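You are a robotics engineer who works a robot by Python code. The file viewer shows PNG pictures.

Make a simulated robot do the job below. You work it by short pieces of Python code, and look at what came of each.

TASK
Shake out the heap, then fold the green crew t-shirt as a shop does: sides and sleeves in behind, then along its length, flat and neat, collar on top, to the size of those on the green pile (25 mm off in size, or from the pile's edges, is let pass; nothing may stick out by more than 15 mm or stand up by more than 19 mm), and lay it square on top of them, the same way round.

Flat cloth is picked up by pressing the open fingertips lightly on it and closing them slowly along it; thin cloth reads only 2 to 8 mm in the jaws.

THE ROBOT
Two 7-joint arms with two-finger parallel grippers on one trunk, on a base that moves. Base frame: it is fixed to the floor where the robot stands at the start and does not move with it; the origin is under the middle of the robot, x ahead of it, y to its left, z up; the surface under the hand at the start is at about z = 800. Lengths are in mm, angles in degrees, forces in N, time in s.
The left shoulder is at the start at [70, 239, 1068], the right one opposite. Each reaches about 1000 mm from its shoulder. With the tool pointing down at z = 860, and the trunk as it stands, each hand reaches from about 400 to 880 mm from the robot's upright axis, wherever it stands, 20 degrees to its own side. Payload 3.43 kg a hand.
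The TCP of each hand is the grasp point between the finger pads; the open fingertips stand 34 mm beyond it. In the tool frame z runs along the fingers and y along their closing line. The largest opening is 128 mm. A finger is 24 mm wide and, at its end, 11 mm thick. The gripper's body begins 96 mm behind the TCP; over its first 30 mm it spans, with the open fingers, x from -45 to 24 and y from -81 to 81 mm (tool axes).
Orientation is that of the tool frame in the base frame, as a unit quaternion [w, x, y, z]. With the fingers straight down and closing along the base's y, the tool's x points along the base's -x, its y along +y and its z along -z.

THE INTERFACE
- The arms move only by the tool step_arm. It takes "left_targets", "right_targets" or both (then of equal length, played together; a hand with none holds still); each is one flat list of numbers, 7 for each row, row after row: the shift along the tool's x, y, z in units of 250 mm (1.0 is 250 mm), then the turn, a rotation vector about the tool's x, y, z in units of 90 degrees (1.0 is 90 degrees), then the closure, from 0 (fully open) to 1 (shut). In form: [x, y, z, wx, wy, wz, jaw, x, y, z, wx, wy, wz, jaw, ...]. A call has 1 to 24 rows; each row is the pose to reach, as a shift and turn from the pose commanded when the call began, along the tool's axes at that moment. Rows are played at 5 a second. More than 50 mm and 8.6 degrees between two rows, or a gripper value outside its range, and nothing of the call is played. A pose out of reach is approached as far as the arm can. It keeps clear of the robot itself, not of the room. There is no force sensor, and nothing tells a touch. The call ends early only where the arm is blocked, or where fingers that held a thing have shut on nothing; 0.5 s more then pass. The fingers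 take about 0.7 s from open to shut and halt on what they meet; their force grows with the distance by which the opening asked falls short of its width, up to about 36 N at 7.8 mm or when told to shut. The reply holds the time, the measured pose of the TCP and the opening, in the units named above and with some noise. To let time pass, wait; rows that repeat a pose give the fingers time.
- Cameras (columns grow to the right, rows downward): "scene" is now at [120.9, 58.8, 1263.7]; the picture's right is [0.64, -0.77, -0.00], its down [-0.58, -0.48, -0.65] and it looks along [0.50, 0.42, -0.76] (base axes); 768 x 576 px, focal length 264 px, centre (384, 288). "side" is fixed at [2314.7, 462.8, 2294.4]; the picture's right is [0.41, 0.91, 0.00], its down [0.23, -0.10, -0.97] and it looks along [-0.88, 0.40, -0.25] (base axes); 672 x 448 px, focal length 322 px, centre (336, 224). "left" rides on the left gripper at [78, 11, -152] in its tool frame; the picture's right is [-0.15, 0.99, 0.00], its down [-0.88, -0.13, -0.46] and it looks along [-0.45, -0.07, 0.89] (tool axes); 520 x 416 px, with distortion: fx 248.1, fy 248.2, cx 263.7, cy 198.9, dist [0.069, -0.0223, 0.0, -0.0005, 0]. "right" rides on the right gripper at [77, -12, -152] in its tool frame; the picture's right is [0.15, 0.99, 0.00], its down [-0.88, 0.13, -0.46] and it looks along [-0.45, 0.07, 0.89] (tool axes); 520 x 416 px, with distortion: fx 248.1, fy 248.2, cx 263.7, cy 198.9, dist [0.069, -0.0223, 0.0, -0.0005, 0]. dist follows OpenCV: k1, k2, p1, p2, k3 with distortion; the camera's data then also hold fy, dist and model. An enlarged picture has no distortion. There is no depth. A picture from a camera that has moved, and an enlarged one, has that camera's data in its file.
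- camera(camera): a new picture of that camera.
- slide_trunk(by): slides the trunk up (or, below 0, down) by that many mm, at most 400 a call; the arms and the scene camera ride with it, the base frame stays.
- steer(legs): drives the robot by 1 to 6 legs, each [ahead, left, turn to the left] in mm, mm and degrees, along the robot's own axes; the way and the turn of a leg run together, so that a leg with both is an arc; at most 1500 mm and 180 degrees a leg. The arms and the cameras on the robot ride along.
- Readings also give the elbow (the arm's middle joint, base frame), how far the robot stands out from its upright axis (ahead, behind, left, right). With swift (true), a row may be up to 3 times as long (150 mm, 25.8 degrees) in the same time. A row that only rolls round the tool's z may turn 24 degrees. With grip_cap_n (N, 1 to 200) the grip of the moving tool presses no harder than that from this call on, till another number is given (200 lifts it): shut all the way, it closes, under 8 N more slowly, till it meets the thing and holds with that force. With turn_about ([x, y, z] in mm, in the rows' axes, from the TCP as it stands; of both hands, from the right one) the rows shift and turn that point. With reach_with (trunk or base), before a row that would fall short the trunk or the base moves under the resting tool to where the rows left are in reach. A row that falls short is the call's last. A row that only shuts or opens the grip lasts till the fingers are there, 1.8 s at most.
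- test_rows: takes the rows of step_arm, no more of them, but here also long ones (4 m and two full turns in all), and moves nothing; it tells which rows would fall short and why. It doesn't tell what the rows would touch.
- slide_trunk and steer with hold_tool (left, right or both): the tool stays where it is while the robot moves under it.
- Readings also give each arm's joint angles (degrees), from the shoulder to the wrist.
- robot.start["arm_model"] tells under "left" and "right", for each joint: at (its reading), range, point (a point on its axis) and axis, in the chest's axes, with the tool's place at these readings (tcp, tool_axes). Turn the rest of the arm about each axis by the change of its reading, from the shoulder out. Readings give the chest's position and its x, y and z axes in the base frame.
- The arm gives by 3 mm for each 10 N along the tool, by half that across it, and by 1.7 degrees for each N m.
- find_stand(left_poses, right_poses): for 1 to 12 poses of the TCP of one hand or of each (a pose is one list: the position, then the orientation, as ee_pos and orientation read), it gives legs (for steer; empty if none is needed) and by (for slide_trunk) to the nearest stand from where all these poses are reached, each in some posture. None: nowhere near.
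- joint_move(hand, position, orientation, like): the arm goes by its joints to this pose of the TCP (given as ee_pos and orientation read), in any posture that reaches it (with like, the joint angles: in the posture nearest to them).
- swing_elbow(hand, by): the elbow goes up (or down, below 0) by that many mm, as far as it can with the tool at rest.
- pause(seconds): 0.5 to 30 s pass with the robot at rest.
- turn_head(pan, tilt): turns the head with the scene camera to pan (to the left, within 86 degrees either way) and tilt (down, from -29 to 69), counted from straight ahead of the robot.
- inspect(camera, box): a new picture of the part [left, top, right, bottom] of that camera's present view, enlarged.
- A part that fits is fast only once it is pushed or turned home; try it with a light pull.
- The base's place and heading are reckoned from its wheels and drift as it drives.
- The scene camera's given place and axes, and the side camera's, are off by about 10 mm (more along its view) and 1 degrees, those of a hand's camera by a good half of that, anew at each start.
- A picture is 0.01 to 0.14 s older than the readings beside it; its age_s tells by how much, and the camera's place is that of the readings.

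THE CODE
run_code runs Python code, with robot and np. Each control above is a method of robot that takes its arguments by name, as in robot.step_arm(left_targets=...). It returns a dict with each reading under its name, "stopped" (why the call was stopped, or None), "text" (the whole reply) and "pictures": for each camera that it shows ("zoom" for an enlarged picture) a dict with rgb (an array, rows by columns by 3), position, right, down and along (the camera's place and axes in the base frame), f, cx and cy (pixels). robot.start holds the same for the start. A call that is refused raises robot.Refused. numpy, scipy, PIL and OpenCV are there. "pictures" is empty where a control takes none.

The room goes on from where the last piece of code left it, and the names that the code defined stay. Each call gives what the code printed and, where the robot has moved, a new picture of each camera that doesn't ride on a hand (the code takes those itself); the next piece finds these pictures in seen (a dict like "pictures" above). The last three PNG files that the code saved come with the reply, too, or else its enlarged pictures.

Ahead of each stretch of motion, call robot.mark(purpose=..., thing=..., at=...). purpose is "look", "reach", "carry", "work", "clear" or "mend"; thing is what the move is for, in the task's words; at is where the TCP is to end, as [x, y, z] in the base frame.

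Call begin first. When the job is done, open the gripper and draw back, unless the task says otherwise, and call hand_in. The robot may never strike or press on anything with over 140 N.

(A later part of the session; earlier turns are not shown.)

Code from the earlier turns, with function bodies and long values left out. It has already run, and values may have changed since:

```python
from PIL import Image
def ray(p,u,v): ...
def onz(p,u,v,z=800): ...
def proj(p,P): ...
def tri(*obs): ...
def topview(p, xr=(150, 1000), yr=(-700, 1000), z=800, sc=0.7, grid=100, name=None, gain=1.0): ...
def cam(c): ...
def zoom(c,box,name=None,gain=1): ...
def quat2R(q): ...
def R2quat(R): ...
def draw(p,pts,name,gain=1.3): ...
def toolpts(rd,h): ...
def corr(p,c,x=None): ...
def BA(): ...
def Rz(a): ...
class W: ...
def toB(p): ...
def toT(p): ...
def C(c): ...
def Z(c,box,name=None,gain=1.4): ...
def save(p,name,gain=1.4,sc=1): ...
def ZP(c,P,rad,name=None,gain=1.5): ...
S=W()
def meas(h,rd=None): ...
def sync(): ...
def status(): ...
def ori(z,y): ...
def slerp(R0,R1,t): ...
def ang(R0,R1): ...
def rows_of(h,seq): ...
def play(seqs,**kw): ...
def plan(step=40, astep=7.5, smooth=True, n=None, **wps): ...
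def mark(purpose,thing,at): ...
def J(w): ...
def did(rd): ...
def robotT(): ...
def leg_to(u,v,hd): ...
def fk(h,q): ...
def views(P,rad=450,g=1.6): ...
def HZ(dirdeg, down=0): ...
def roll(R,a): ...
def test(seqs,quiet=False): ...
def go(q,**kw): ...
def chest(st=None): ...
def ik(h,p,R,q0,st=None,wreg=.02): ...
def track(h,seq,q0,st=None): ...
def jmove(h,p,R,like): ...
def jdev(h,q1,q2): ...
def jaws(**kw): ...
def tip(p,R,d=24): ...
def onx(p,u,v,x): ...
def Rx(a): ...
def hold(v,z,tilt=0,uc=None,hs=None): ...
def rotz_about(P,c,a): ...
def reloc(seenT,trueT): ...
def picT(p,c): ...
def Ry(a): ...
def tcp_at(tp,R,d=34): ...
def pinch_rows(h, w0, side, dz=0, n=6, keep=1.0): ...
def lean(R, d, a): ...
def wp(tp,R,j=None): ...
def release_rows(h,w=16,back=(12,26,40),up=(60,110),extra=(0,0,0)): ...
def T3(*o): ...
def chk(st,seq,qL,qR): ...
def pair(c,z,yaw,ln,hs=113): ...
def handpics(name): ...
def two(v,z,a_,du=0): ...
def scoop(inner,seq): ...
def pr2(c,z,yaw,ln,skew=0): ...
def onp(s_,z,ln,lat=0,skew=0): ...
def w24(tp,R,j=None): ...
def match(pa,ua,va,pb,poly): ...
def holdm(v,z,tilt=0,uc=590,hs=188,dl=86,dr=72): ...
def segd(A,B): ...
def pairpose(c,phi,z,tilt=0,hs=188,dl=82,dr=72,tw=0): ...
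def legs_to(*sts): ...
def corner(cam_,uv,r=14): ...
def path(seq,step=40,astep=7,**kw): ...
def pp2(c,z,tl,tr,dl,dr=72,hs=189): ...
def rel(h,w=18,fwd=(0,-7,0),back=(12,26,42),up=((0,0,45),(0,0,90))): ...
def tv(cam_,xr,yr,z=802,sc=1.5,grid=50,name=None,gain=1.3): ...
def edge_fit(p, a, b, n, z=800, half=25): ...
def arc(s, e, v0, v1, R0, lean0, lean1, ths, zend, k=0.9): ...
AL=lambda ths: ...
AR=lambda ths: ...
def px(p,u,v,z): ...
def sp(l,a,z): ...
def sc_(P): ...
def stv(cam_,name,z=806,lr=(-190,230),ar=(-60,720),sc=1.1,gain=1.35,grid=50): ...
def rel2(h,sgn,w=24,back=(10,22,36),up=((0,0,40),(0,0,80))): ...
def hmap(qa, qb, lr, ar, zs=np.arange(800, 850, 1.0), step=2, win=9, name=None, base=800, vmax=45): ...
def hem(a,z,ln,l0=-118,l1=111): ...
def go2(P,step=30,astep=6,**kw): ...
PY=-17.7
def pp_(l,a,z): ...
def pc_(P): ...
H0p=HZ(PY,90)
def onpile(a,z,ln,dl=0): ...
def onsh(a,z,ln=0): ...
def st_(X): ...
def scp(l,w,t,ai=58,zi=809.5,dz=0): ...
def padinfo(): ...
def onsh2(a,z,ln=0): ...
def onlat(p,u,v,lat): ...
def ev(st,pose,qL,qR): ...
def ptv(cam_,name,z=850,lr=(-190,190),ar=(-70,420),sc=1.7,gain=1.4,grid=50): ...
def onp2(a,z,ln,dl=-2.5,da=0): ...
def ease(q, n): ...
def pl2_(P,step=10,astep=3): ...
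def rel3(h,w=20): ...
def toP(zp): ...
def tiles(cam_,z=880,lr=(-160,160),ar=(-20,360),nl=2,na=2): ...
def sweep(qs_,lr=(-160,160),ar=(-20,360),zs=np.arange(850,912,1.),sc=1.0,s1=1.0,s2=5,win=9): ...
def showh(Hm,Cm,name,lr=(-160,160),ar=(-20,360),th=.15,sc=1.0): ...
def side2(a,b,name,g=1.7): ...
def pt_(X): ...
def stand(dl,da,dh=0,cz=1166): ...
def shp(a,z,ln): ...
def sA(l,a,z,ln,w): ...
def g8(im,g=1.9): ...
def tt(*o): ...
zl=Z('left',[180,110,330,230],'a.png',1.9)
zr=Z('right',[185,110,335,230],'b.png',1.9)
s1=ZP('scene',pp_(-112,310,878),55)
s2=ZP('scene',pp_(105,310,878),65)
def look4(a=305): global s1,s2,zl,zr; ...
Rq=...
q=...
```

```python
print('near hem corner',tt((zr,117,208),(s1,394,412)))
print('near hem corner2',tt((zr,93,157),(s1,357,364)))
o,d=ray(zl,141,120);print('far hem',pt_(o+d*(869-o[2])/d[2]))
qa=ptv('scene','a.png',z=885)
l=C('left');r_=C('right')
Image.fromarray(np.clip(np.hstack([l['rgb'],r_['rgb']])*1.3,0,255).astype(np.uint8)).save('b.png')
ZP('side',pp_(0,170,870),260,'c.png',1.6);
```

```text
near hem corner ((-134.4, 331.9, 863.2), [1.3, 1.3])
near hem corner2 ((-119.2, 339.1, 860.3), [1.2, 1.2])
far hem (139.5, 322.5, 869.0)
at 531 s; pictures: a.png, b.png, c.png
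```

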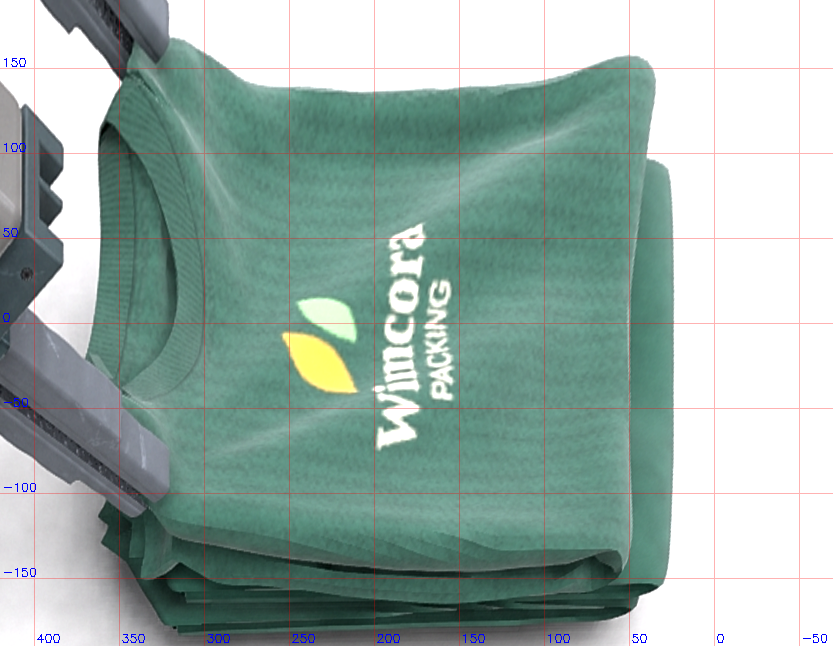

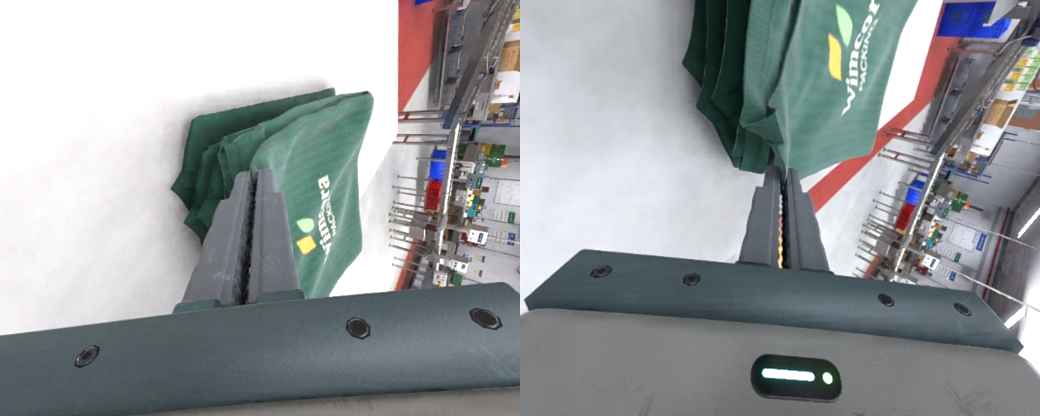

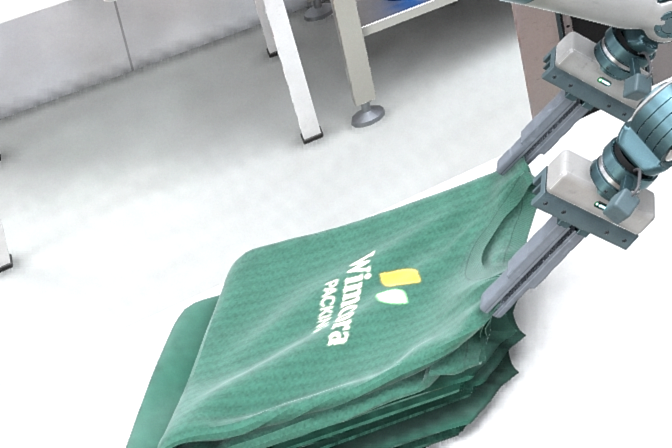

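```python
mark('work','green crew t-shirt, lay the top half down',sA(-122,357,886,52,0)[0])
q=plan(7,4,left=[sA(116,346,912,50,0),sA(116,350,887,52,0)],right=[sA(-123,351,912,50,0),sA(-123,357,885,52,0)])
print(len(q['left']),go(q));status()
look4(350)
ZP('scene',pp_(0,190,870),230,'a.png',1.6);
```

```text
7 True
left [ 665.7 -130.5  908.6] z [-0.24, -0.75, -0.61] y [-0.19, -0.59, 0.79] w 4.2 q [77, 22, -84, 74, -61, 51, 34] elb [ 561.5  346.6 1078. ]
right [439.9 -51.4 907.1] z [-0.24, -0.75, -0.62] y [-0.19, -0.59, 0.79] w 3.8 q [106, -12, -126, 97, -68, 102, 98] elb [ 419.4 -132.7 1262. ]
t 533.6 robot [  4.7 126.1] -17.3 chest z 1164.6 stopped None
at 534 s; pictures: scene, side, b.png, c.png, a.png
```

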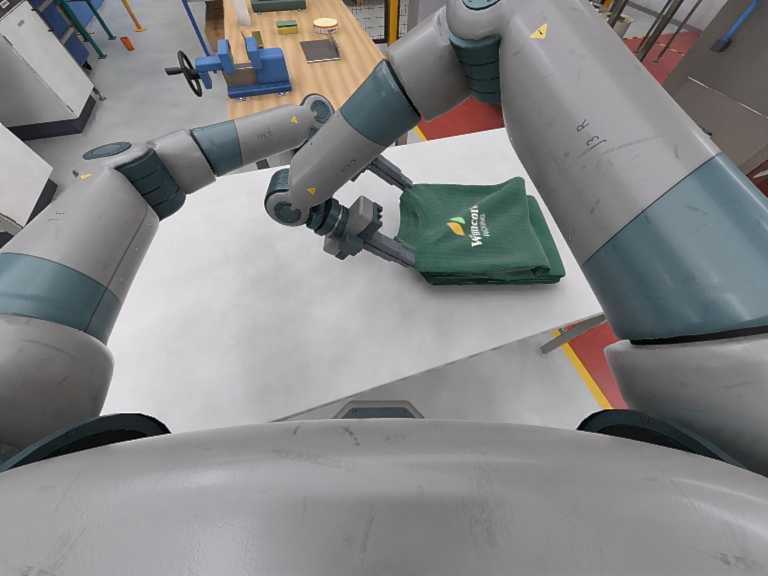

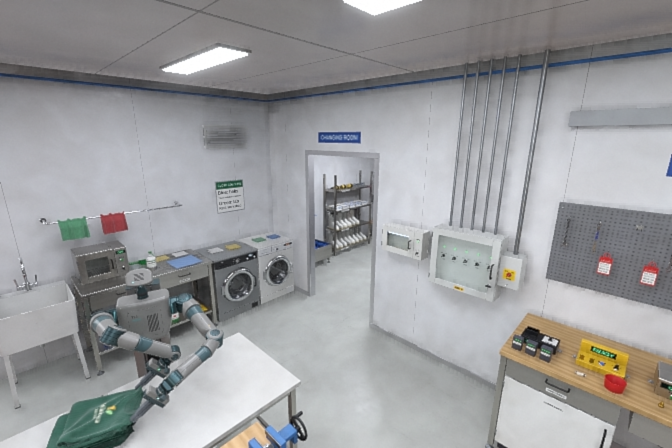

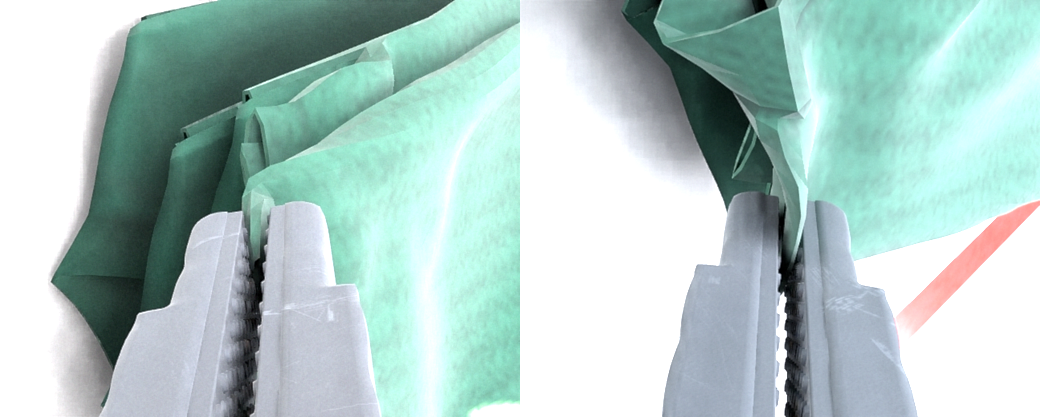

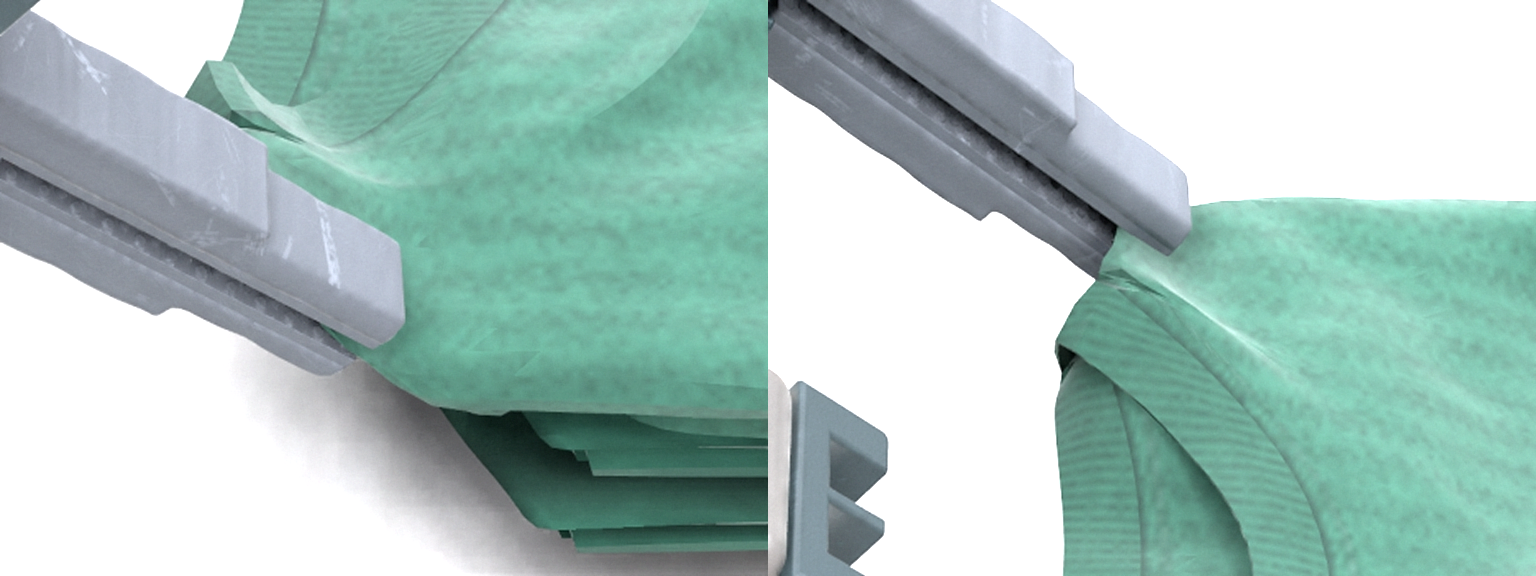

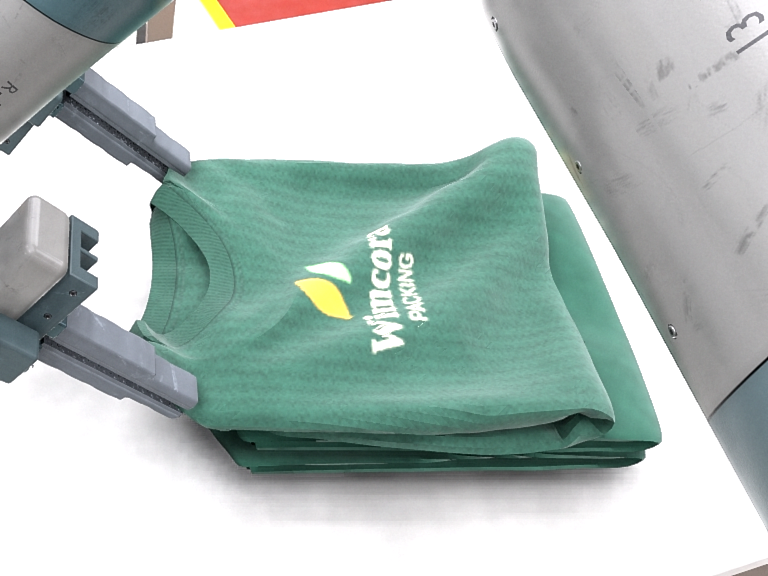

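```python
ZP('scene',pp_(0,60,875),130,'a.png',1.7)
ZP('side',pp_(60,110,870),170,'b.png',1.7)
zl=Z('left',[200,30,440,300],'c.png',1.7)
```

```text
at 534 s; pictures: a.png, b.png, c.png
```

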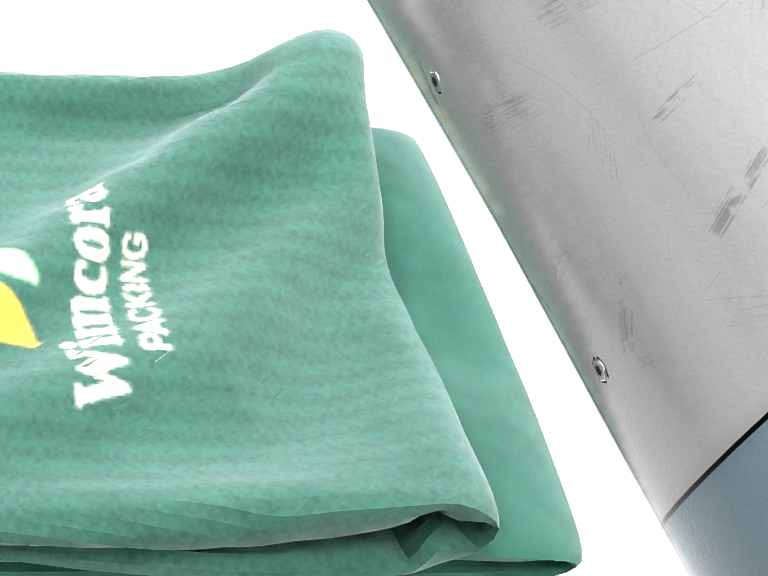

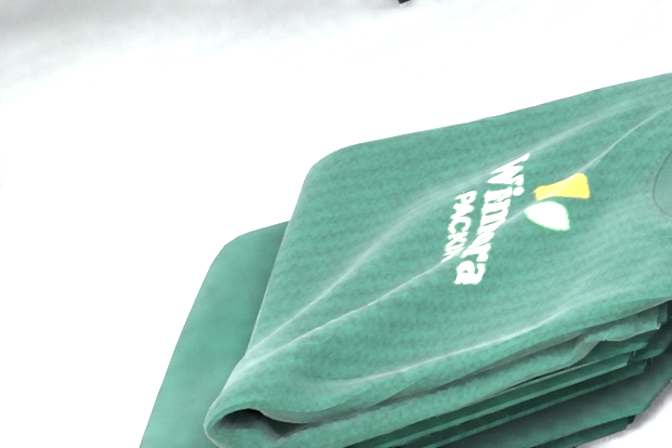

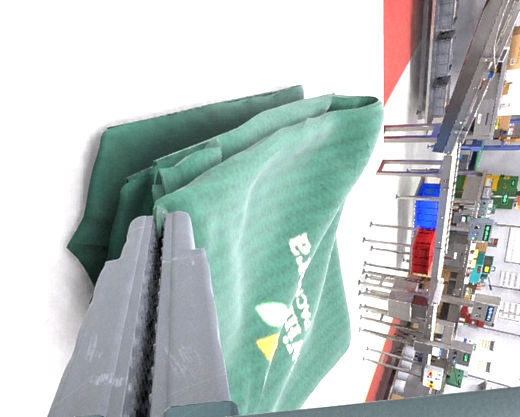

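```python
mark('work','green crew t-shirt, even out the top half',sA(119,361,886,52,0)[0])
q=plan(4,4,left=[sA(119,361,886,52,0)],right=[sA(-119,355,885,52,0)])
print(len(q['left']),go(q));status()
ZP('scene',pp_(0,190,870),230,'a.png',1.6)
ZP('side',pp_(40,170,870),230,'b.png',1.7)
zl=Z('left',[200,30,440,300],'c.png',1.7)
```

```text
3 True
left [ 671.9 -121.   908.3] z [-0.24, -0.75, -0.61] y [-0.19, -0.59, 0.79] w 4.2 q [77, 23, -84, 73, -61, 52, 33] elb [ 560.9  352.4 1077. ]
right [442.9 -55.5 906.8] z [-0.24, -0.75, -0.62] y [-0.19, -0.59, 0.79] w 3.8 q [106, -11, -126, 97, -69, 102, 97] elb [ 420.  -136.3 1262. ]
t 535.7 robot [  4.7 126.1] -17.3 chest z 1164.6 stopped None
at 536 s; pictures: scene, side, a.png, b.png, c.png
```

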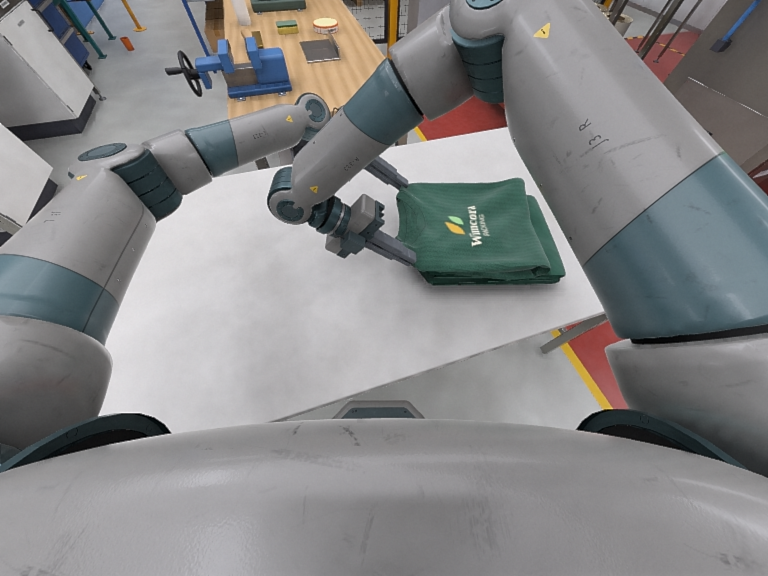

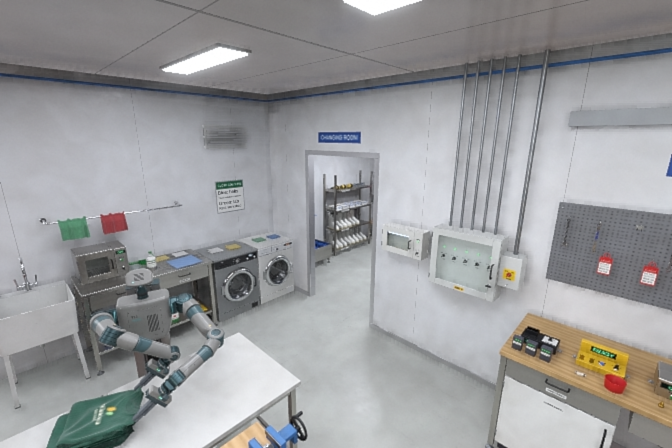

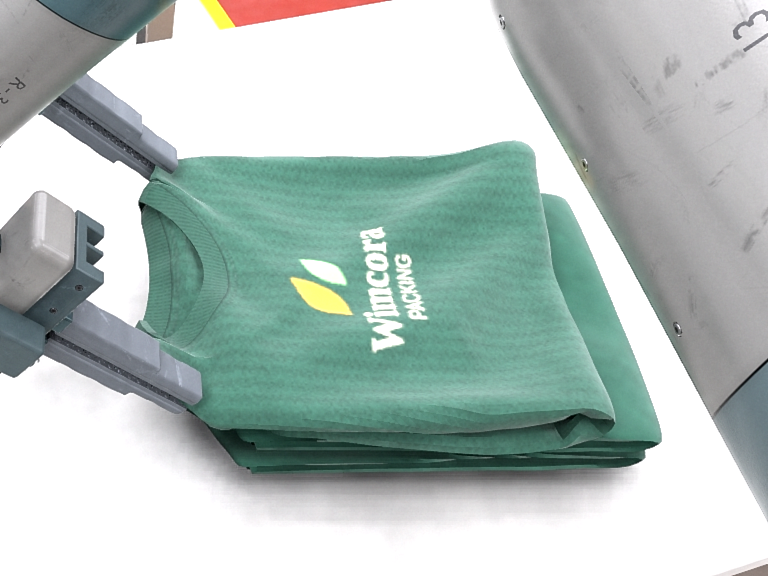

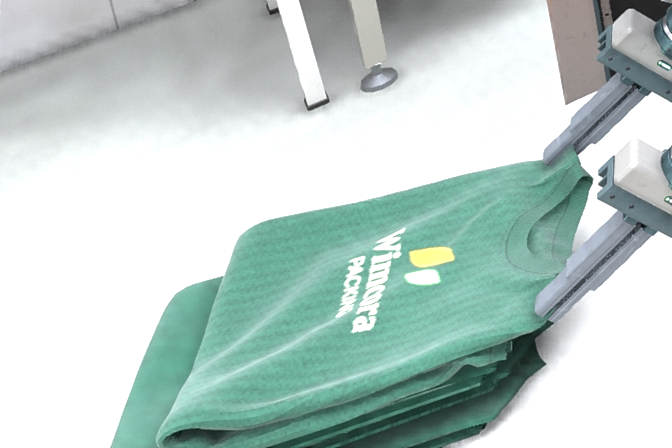

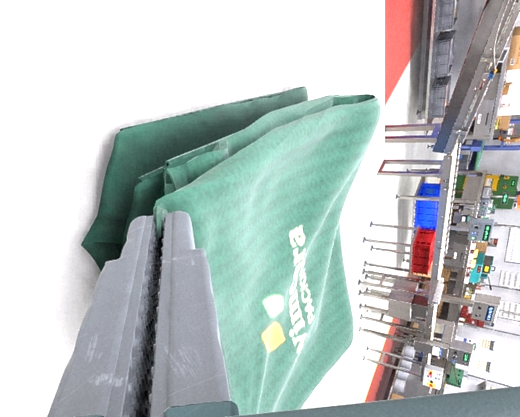

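```python
mark('clear','green crew t-shirt',sA(110,400,970,10,60)[0])
def relS(l,a,z):
    return [sA(l,a,z,52,16),sA(l,a,z-1,52,28),sA(l,a+6,z-3,51,30),sA(l,a+15,z-5,49,32),sA(l,a+27,z-4,46,34),sA(l,a+39,z+3,41,38),sA(l,a+49,z+20,34,44),sA(l,a+54,z+45,27,50),sA(l,a+54,z+70,20,56),sA(l,a+52,z+88,13,60)]
q=dict(left=relS(119,361,886),right=relS(-119,355,885))
print(go(q));status()
ZP('scene',pp_(0,190,870),230,'a.png',1.6)
ZP('side',pp_(40,200,870),230,'b.png',1.7)
l=C('left');r_=C('right')
Image.fromarray(np.clip(np.hstack([l['rgb'],r_['rgb']])*1.3,0,255).astype(np.uint8)).save('c.png')
```

```text
True
left [ 673.5 -116.2 1013.3] z [-0.07, -0.21, -0.97] y [-0.29, -0.93, 0.22] w 60.4 q [102, 9, -98, 66, -69, 78, 54] elb [ 553.4  247.  1246. ]
right [ 444.2  -51.2 1012.2] z [-0.07, -0.21, -0.98] y [-0.29, -0.93, 0.22] w 59.7 q [116, 14, -107, 114, -69, 84, 94] elb [ 347.1 -305.3 1343. ]
t 538.4 robot [  4.7 126.1] -17.3 chest z 1164.6 stopped None
at 538 s; pictures: scene, side, a.png, b.png, c.png
```

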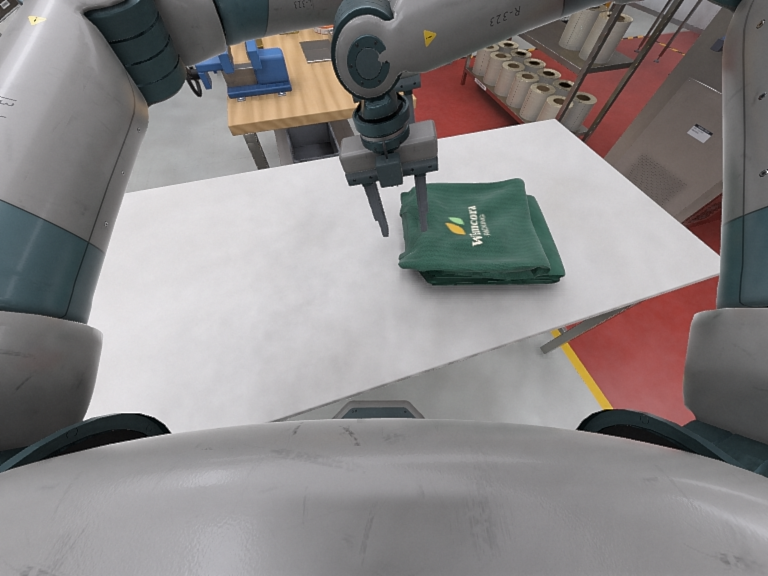

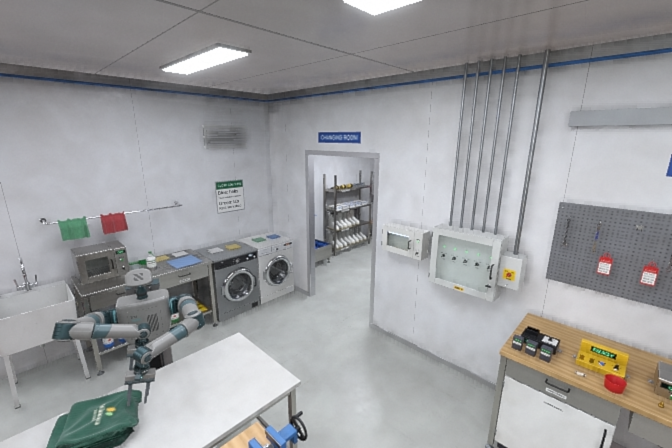

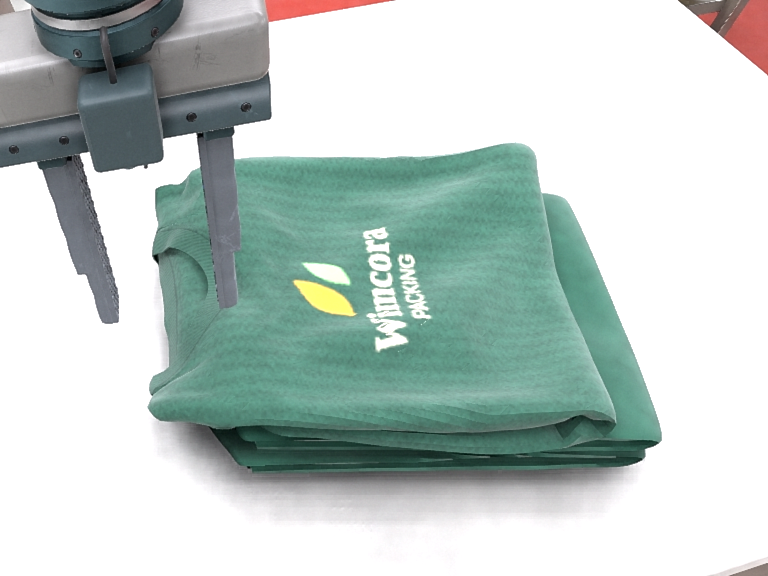

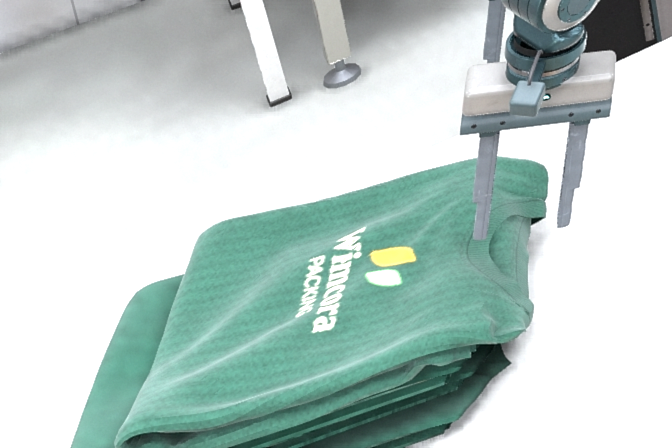

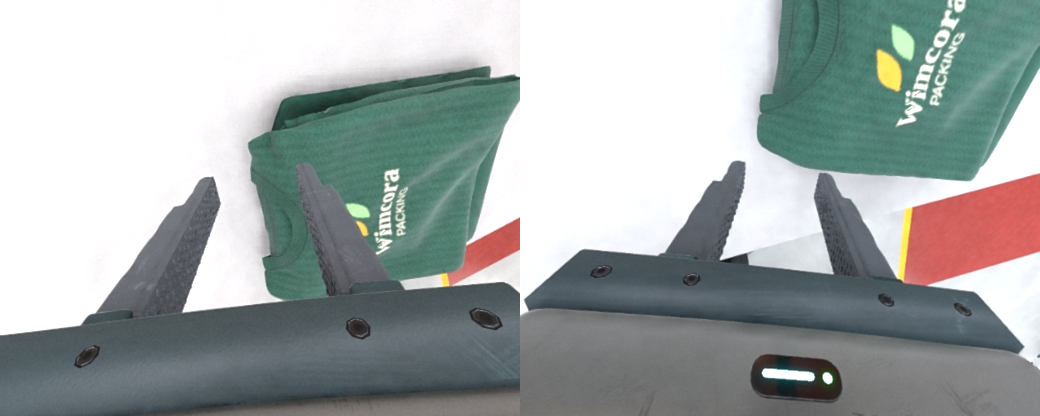

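```python
qL0=np.array(S.rd['left_joint angles']);qR0=np.array(S.rd['right_joint angles'])
def standP(l,a,hd=-17.3,cz=1165):
    P=pp_(l,a,0);return (P[0],P[1],hd,cz)
for swap in (0,1):
  for bl,ba in [(-590,40),(-590,-20),(-590,-80),(-560,-50)]:
    st=standP(bl,ba);qL,qR=qL0,qR0;row=[]
    for a,z,ln in [(ba-20,975,0),(10,940,-25),(30,890,-50),(55,880,-50),(0,880,-50),(-30,890,-42)]:
        R=lean(H0p,PY-90,ln);pose=((pp_(100,a,z),R),(pp_(-100,a,z),R))
        if swap: pose=pose[::-1]
        qL,qR,e,m,d=ev(st,pose,qL,qR);row.append((round(e),round(m),round(d)))
    print(swap,bl,ba,np.round(st),row)
Z('side',[0,200,300,400],'a.png',1.1);
```

```text
0 -590 40 [-110. -237.  -17. 1165.] [(0, 28, 169), (0, 9, 162), (27, 2, 154), (13, 2, 151), (47, 2, 157), (43, 2, 157)]
0 -590 -20 [-128. -294.  -17. 1165.] [(0, 28, 169), (0, 18, 167), (0, 4, 154), (0, 7, 160), (10, 2, 150), (6, 2, 149)]
0 -590 -80 [-146. -351.  -17. 1165.] [(0, 28, 169), (0, 21, 169), (0, 9, 166), (0, 10, 169), (0, 7, 161), (0, 9, 163)]
0 -560 -50 [-109. -331.  -17. 1165.] [(0, 26, 179), (0, 21, 179), (0, 8, 176), (0, 10, 178), (0, 6, 172), (0, 7, 173)]
1 -590 40 [-110. -237.  -17. 1165.] [(0, 31, 169), (0, 17, 163), (0, 4, 148), (0, 6, 152), (2, 2, 142), (0, 2, 142)]
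1 -590 -20 [-128. -294.  -17. 1165.] [(0, 31, 169), (0, 25, 169), (0, 10, 158), (0, 13, 160), (0, 7, 152), (0, 8, 154)]
1 -590 -80 [-146. -351.  -17. 1165.] [(0, 31, 169), (0, 26, 173), (0, 15, 165), (0, 16, 167), (0, 13, 161), (0, 15, 163)]
1 -560 -50 [-109. -331.  -17. 1165.] [(0, 30, 178), (0, 27, 180), (0, 13, 171), (0, 16, 173), (0, 10, 167), (0, 12, 168)]
at 538 s; pictures: a.png
```

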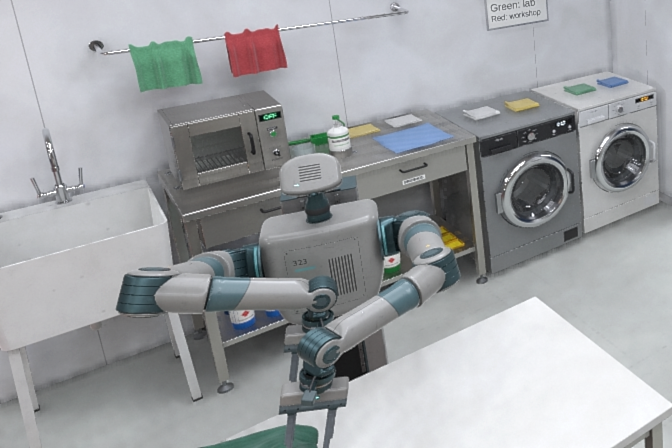

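```python
zs=Z('side',[0,200,300,400],None)
for u,v in[(193,392),(224,388),(35,412),(482,282)]:
    o,d=ray(zs,u,v);print(np.round(o+d*(0-o[2])/d[2]))
sc_=C('scene')
for u,v in[(545,352),(383,402)]:
    o,d=ray(sc_,u,v);print(np.round(o+d*(0-o[2])/d[2]))
for u,v in[(719,273),(280,420),(556,120)]:
    o,d=ray(sc_,u,v);print(np.round(o+d*(800-o[2])/d[2]))
print(standP(-550,-55))
```

```text
[-1330.  -169.     0.]
[-1262.   -68.     0.]
[-1663.  -662.     0.]
[-1239.  1128.     0.]
[ 267. -858.    0.]
[287.  22.   0.]
[ 227. -846.  800.]
[218. 251. 800.]
[ 969. -893.  800.]
(np.float64(-100.6856330403744), np.float64(-339.1781979599276), -17.3, 1165)
at 538 s; pictures: 1268_zoom.png
```

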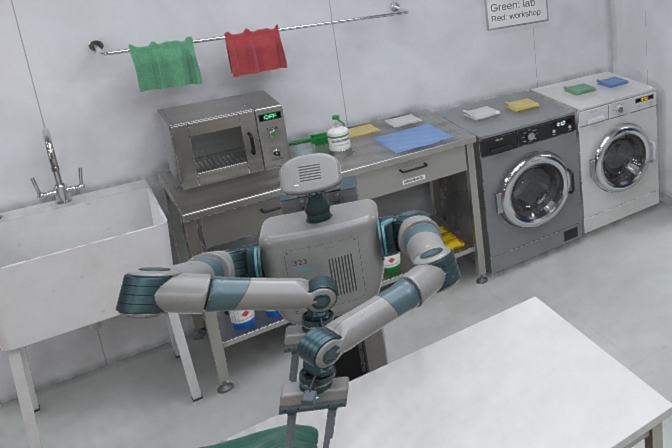

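```python
def sF(l,a,z,ln,w):
    R=lean(H0p,PY-90,-ln);return wp(pp_(l,a,z)-R[:,1]*max(w,4)/2,R,J(w) if w>0 else 1.0)
mark('reach','green crew t-shirt, its fold',sF(-100,5,895,50,60)[0])
did(robot.steer(legs=legs_to(standP(-550,-55)[:3])));status();print(pc_(robotT()[:2]))
qa0=ptv('scene','a.png',z=880)
q=plan(40,7.5,left=[sF(125,-50,945,25,60),sF(100,0,895,50,60)],right=[sF(-95,-50,945,25,60),sF(-100,0,895,50,60)])
print(len(q['left']),go(q));status()
l=C('left');r_=C('right')
Image.fromarray(np.clip(np.hstack([l['rgb'],r_['rgb']])*1.3,0,255).astype(np.uint8)).save('b.png')
ZP('scene',pp_(0,120,880),230,'c.png',1.6);
```

```text
left [ 571.2 -577.  1013.4] z [-0.07, -0.21, -0.97] y [-0.3, -0.93, 0.23] w 60.4 q [102, 9, -98, 66, -69, 78, 54] elb [ 450.4 -214.  1246. ]
right [ 341.6 -511.1 1012.5] z [-0.07, -0.21, -0.97] y [-0.3, -0.93, 0.22] w 59.7 q [116, 14, -107, 114, -69, 84, 94] elb [ 244.1 -766.2 1344. ]
t 541.3 robot [-100.4 -333.8] -16.9 chest z 1164.6 stopped None
(-551.3, -49.8)
9 True
left [ 533.  -491.7  939.6] z [0.23, 0.73, -0.64] y [-0.2, -0.61, -0.77] w 60.4 q [101, -13, -126, 61, -82, 109, 64] elb [ 392.9 -361.4 1227. ]
right [ 342.4 -430.5  940.6] z [0.23, 0.73, -0.64] y [-0.2, -0.61, -0.76] w 59.7 q [86, 38, -99, 130, -104, 34, 96] elb [ 170.6 -915.1 1138. ]
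t 544.8 robot [-100.5 -334.2] -16.9 chest z 1166.0 stopped None
at 545 s; pictures: scene, side, a.png, b.png, c.png
```

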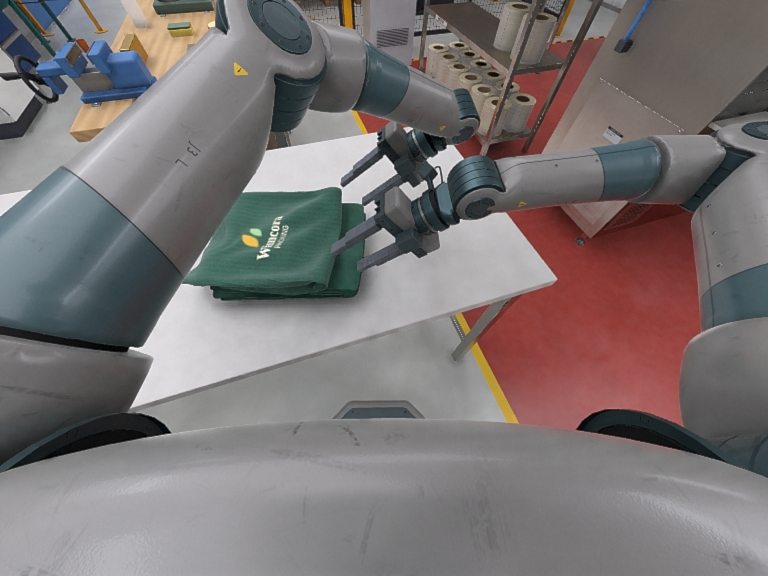

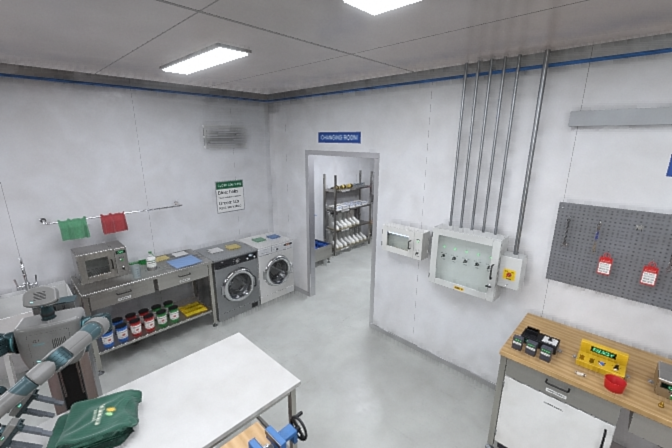

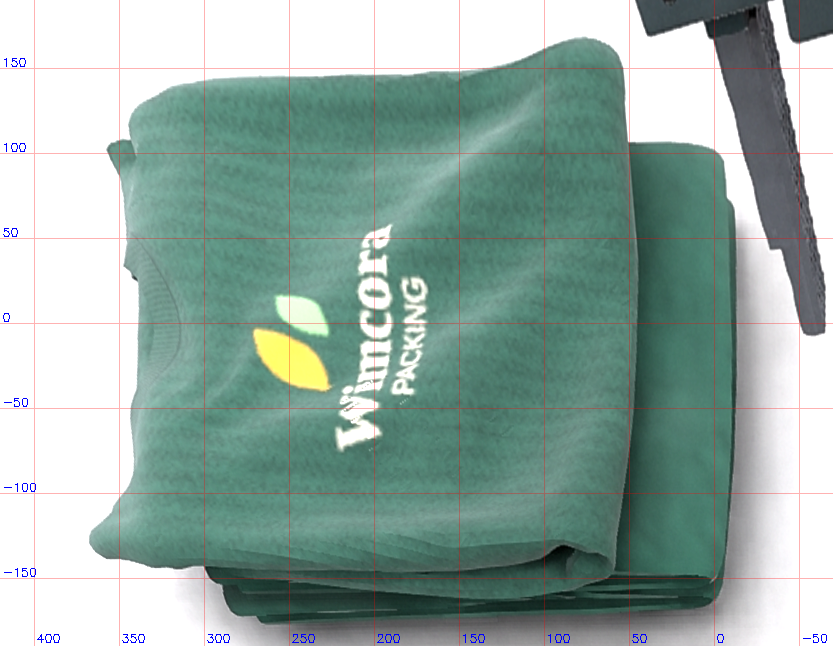

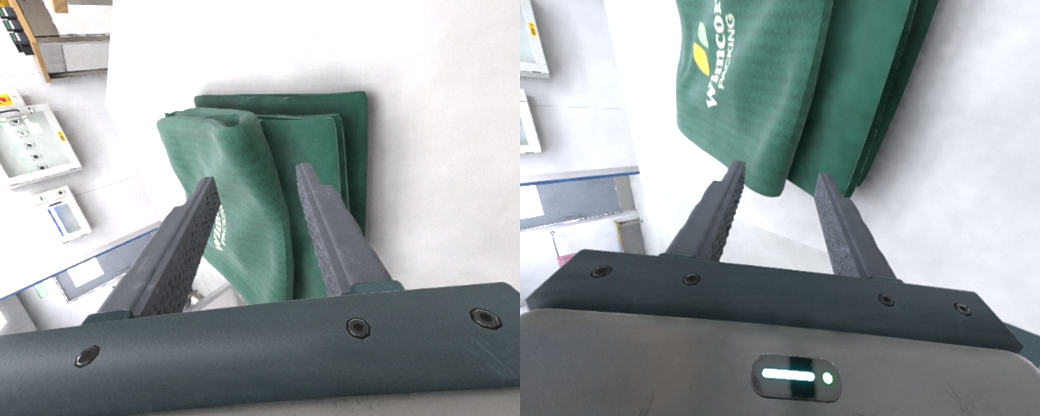

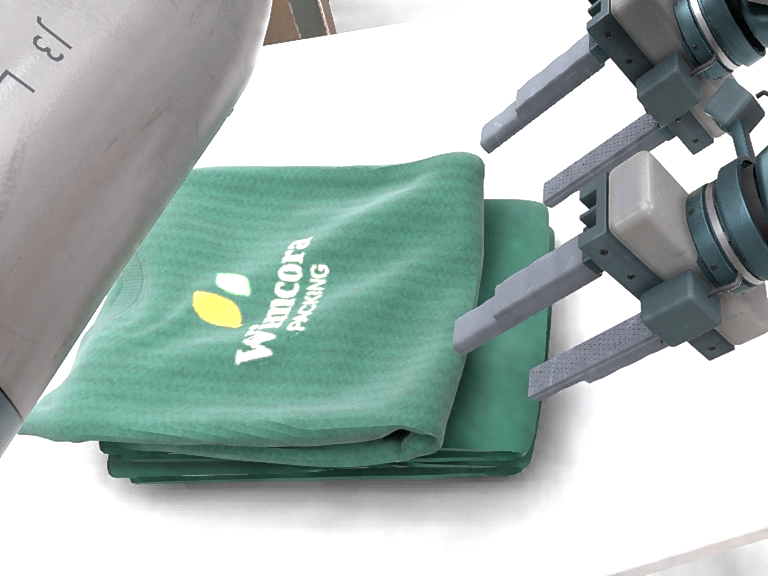

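```python
mark('reach','green crew t-shirt, its fold',sF(-100,57,867,50,70)[0])
q=plan(12,4,left=[sF(100,28,873,50,70),sF(100,40,867,50,72),sF(100,57,867,50,72)],right=[sF(-100,28,873,50,68),sF(-100,40,867,50,68),sF(-100,57,867,50,68)])
print(len(q['left']),go(q));status()
def lookF(a=55):
    global zl,zr,s1,s2
    zl=Z('left',[170,90,350,234],None);zr=Z('right',[175,90,355,234],None)
    Image.fromarray(np.hstack([g8(zl['rgb']),g8(zr['rgb'])])).save('b.png')
    s1=ZP('scene',pp_(-105,a,878),70);s2=ZP('scene',pp_(105,a,878),80)
    Image.fromarray(np.hstack([g8(s1['rgb']),g8(s2['rgb'])])).save('c.png')
lookF()
```

```text
6 True
left [ 551.2 -434.   916.8] z [0.23, 0.73, -0.64] y [-0.2, -0.61, -0.77] w 72.2 q [102, -6, -128, 70, -84, 105, 67] elb [ 418.6 -314.9 1230. ]
right [ 360.7 -373.4  915.7] z [0.23, 0.73, -0.64] y [-0.19, -0.61, -0.77] w 67.6 q [82, 29, -98, 125, -113, 35, 104] elb [ 216.  -868.8 1108. ]
t 546.6 robot [-100.5 -334.3] -16.9 chest z 1164.2 stopped None
at 547 s; pictures: scene, side, b.png, c.png
```

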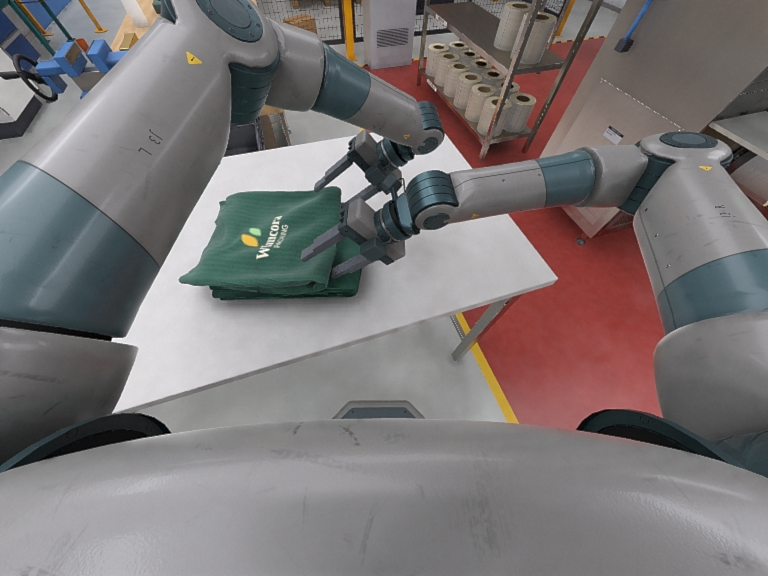

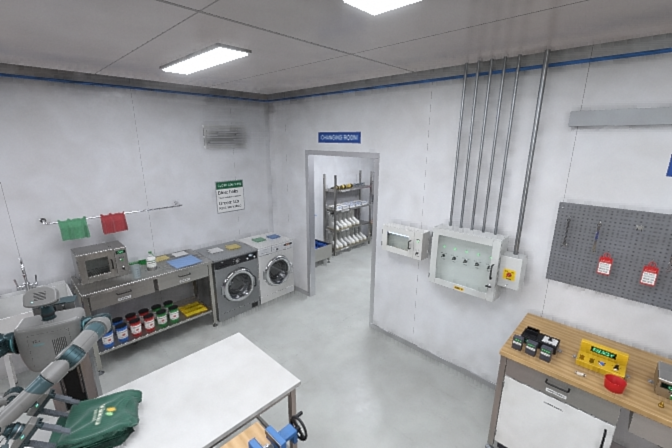

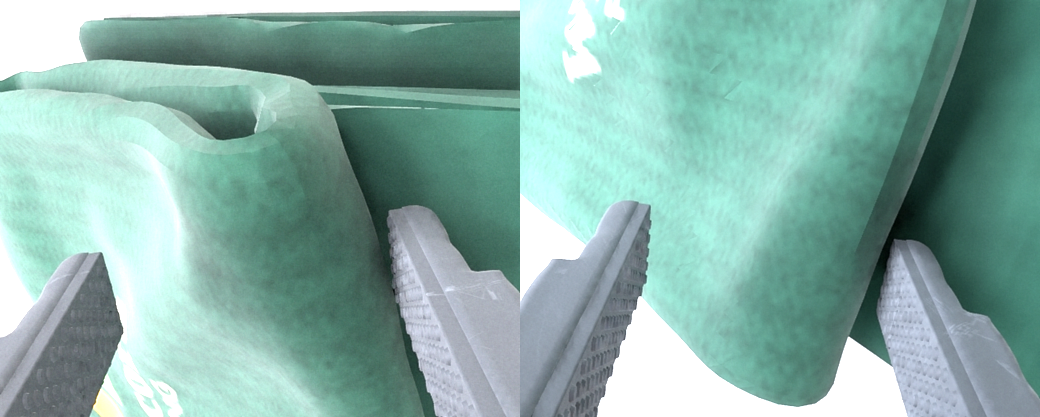

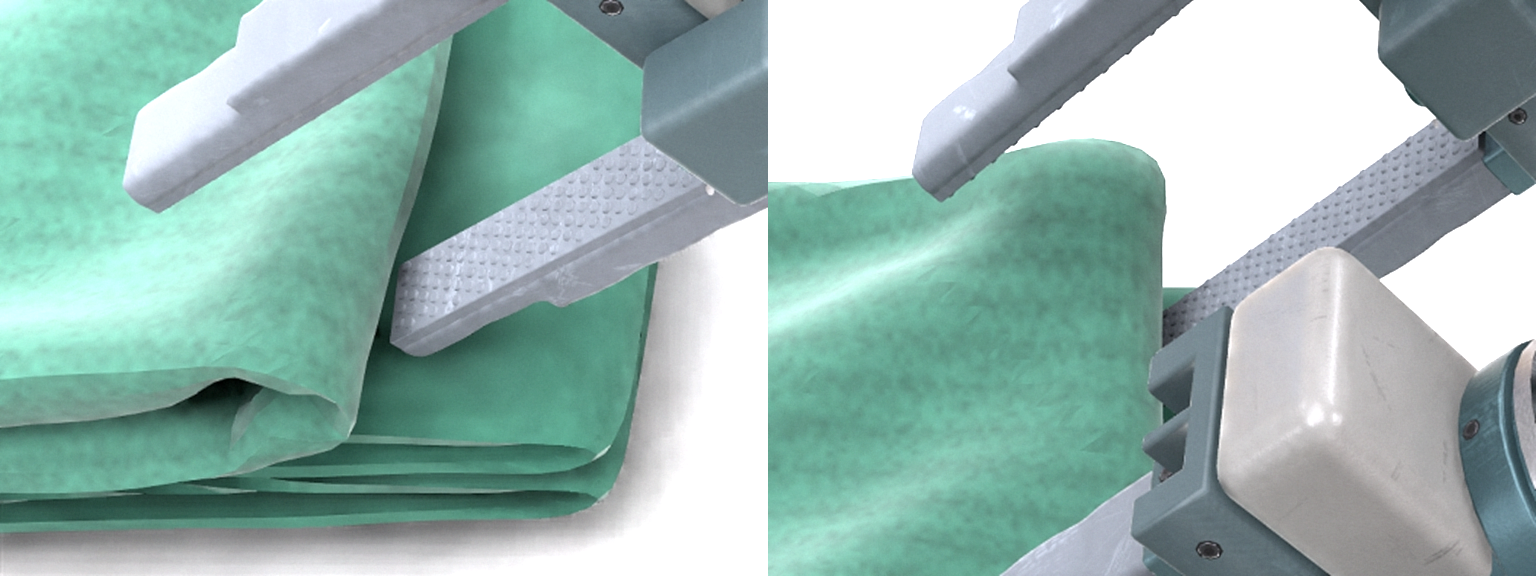

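```python
q=dict(left=[sF(100,63,865,50,72),sF(100,69,865,50,70)],right=[sF(-100,64,865,50,66),sF(-100,71,865,50,62)])
print(go(q));lookF(65)
```

```text
True
at 551 s; pictures: scene, side, b.png, c.png
```

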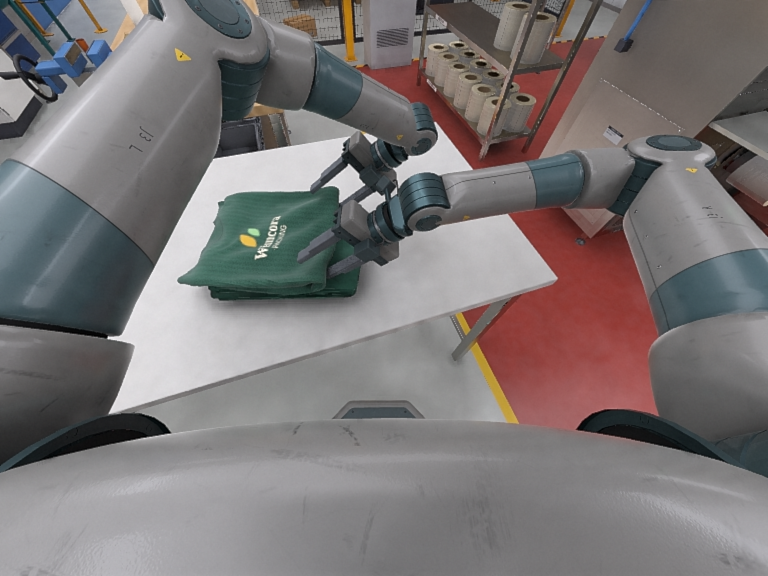

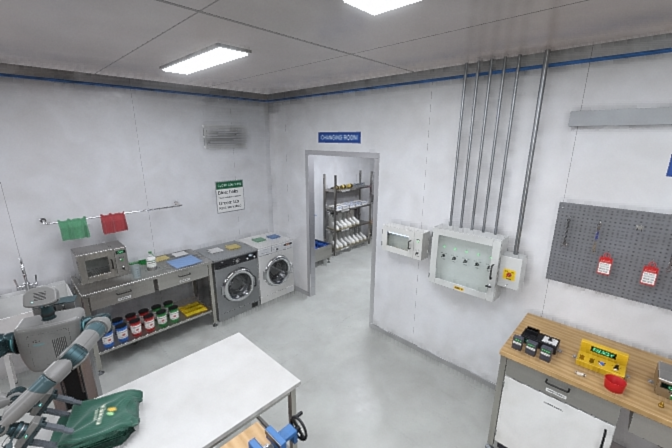

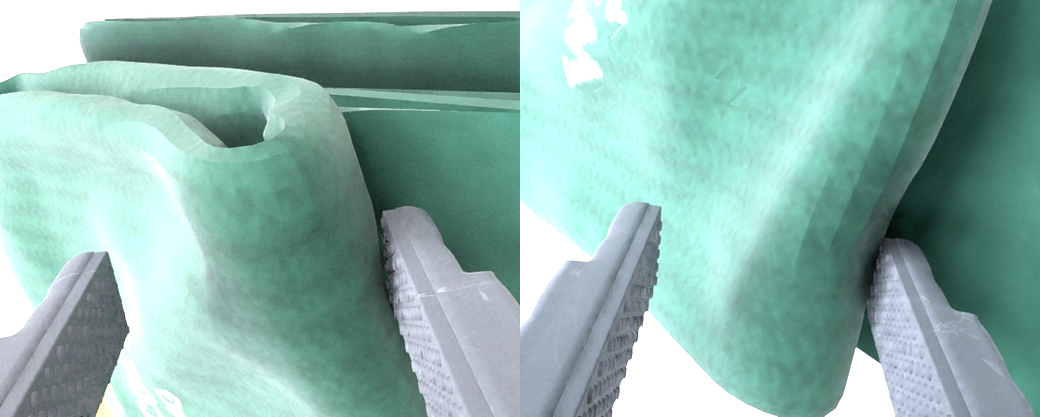

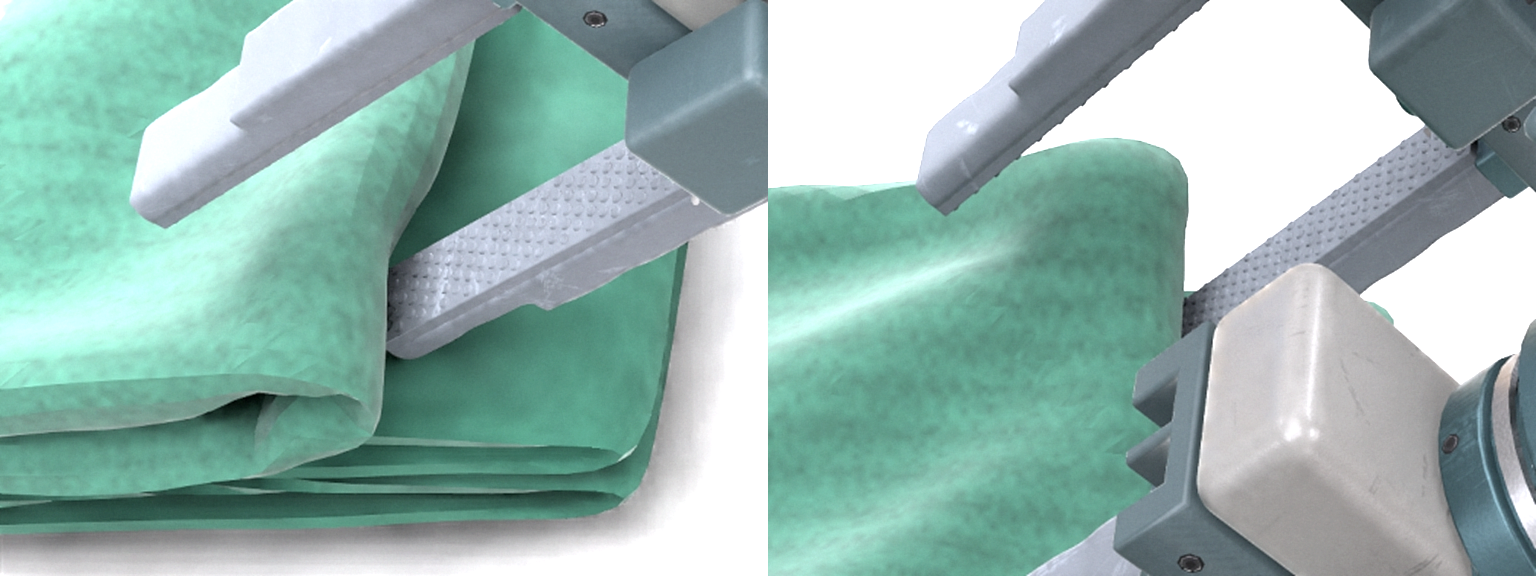

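```python
Lq=[sF(100,69,868,50,w) for w in(63,55,47,39)]+[sF(100,68,869+d,50,w) for w,d in((31,0),(23,1),(16,2),(10,3),(0,4),(0,4))]
Rq=[sF(-100,71,868,50,w) for w in(57,51,44,37)]+[sF(-100,70,869+d,50,w) for w,d in((30,0),(23,1),(16,2),(10,3),(0,4),(0,4))]
print(go(dict(left=Lq,right=Rq)));status();lookF(65)
ZP('scene',pp_(0,190,880),250,'a.png',1.6);
```

```text
True
left [ 548.  -443.4  896.5] z [0.23, 0.73, -0.64] y [-0.19, -0.61, -0.77] w 8.4 q [99, -8, -128, 68, -84, 105, 67] elb [ 415.3 -326.6 1212. ]
right [ 358.4 -380.5  897. ] z [0.23, 0.73, -0.64] y [-0.19, -0.61, -0.77] w 7.2 q [80, 30, -99, 125, -115, 34, 103] elb [ 208.1 -874.  1094. ]
t 553.4 robot [-100.5 -334.2] -16.9 chest z 1164.5 stopped None
at 555 s; pictures: scene, side, b.png, c.png, a.png
```

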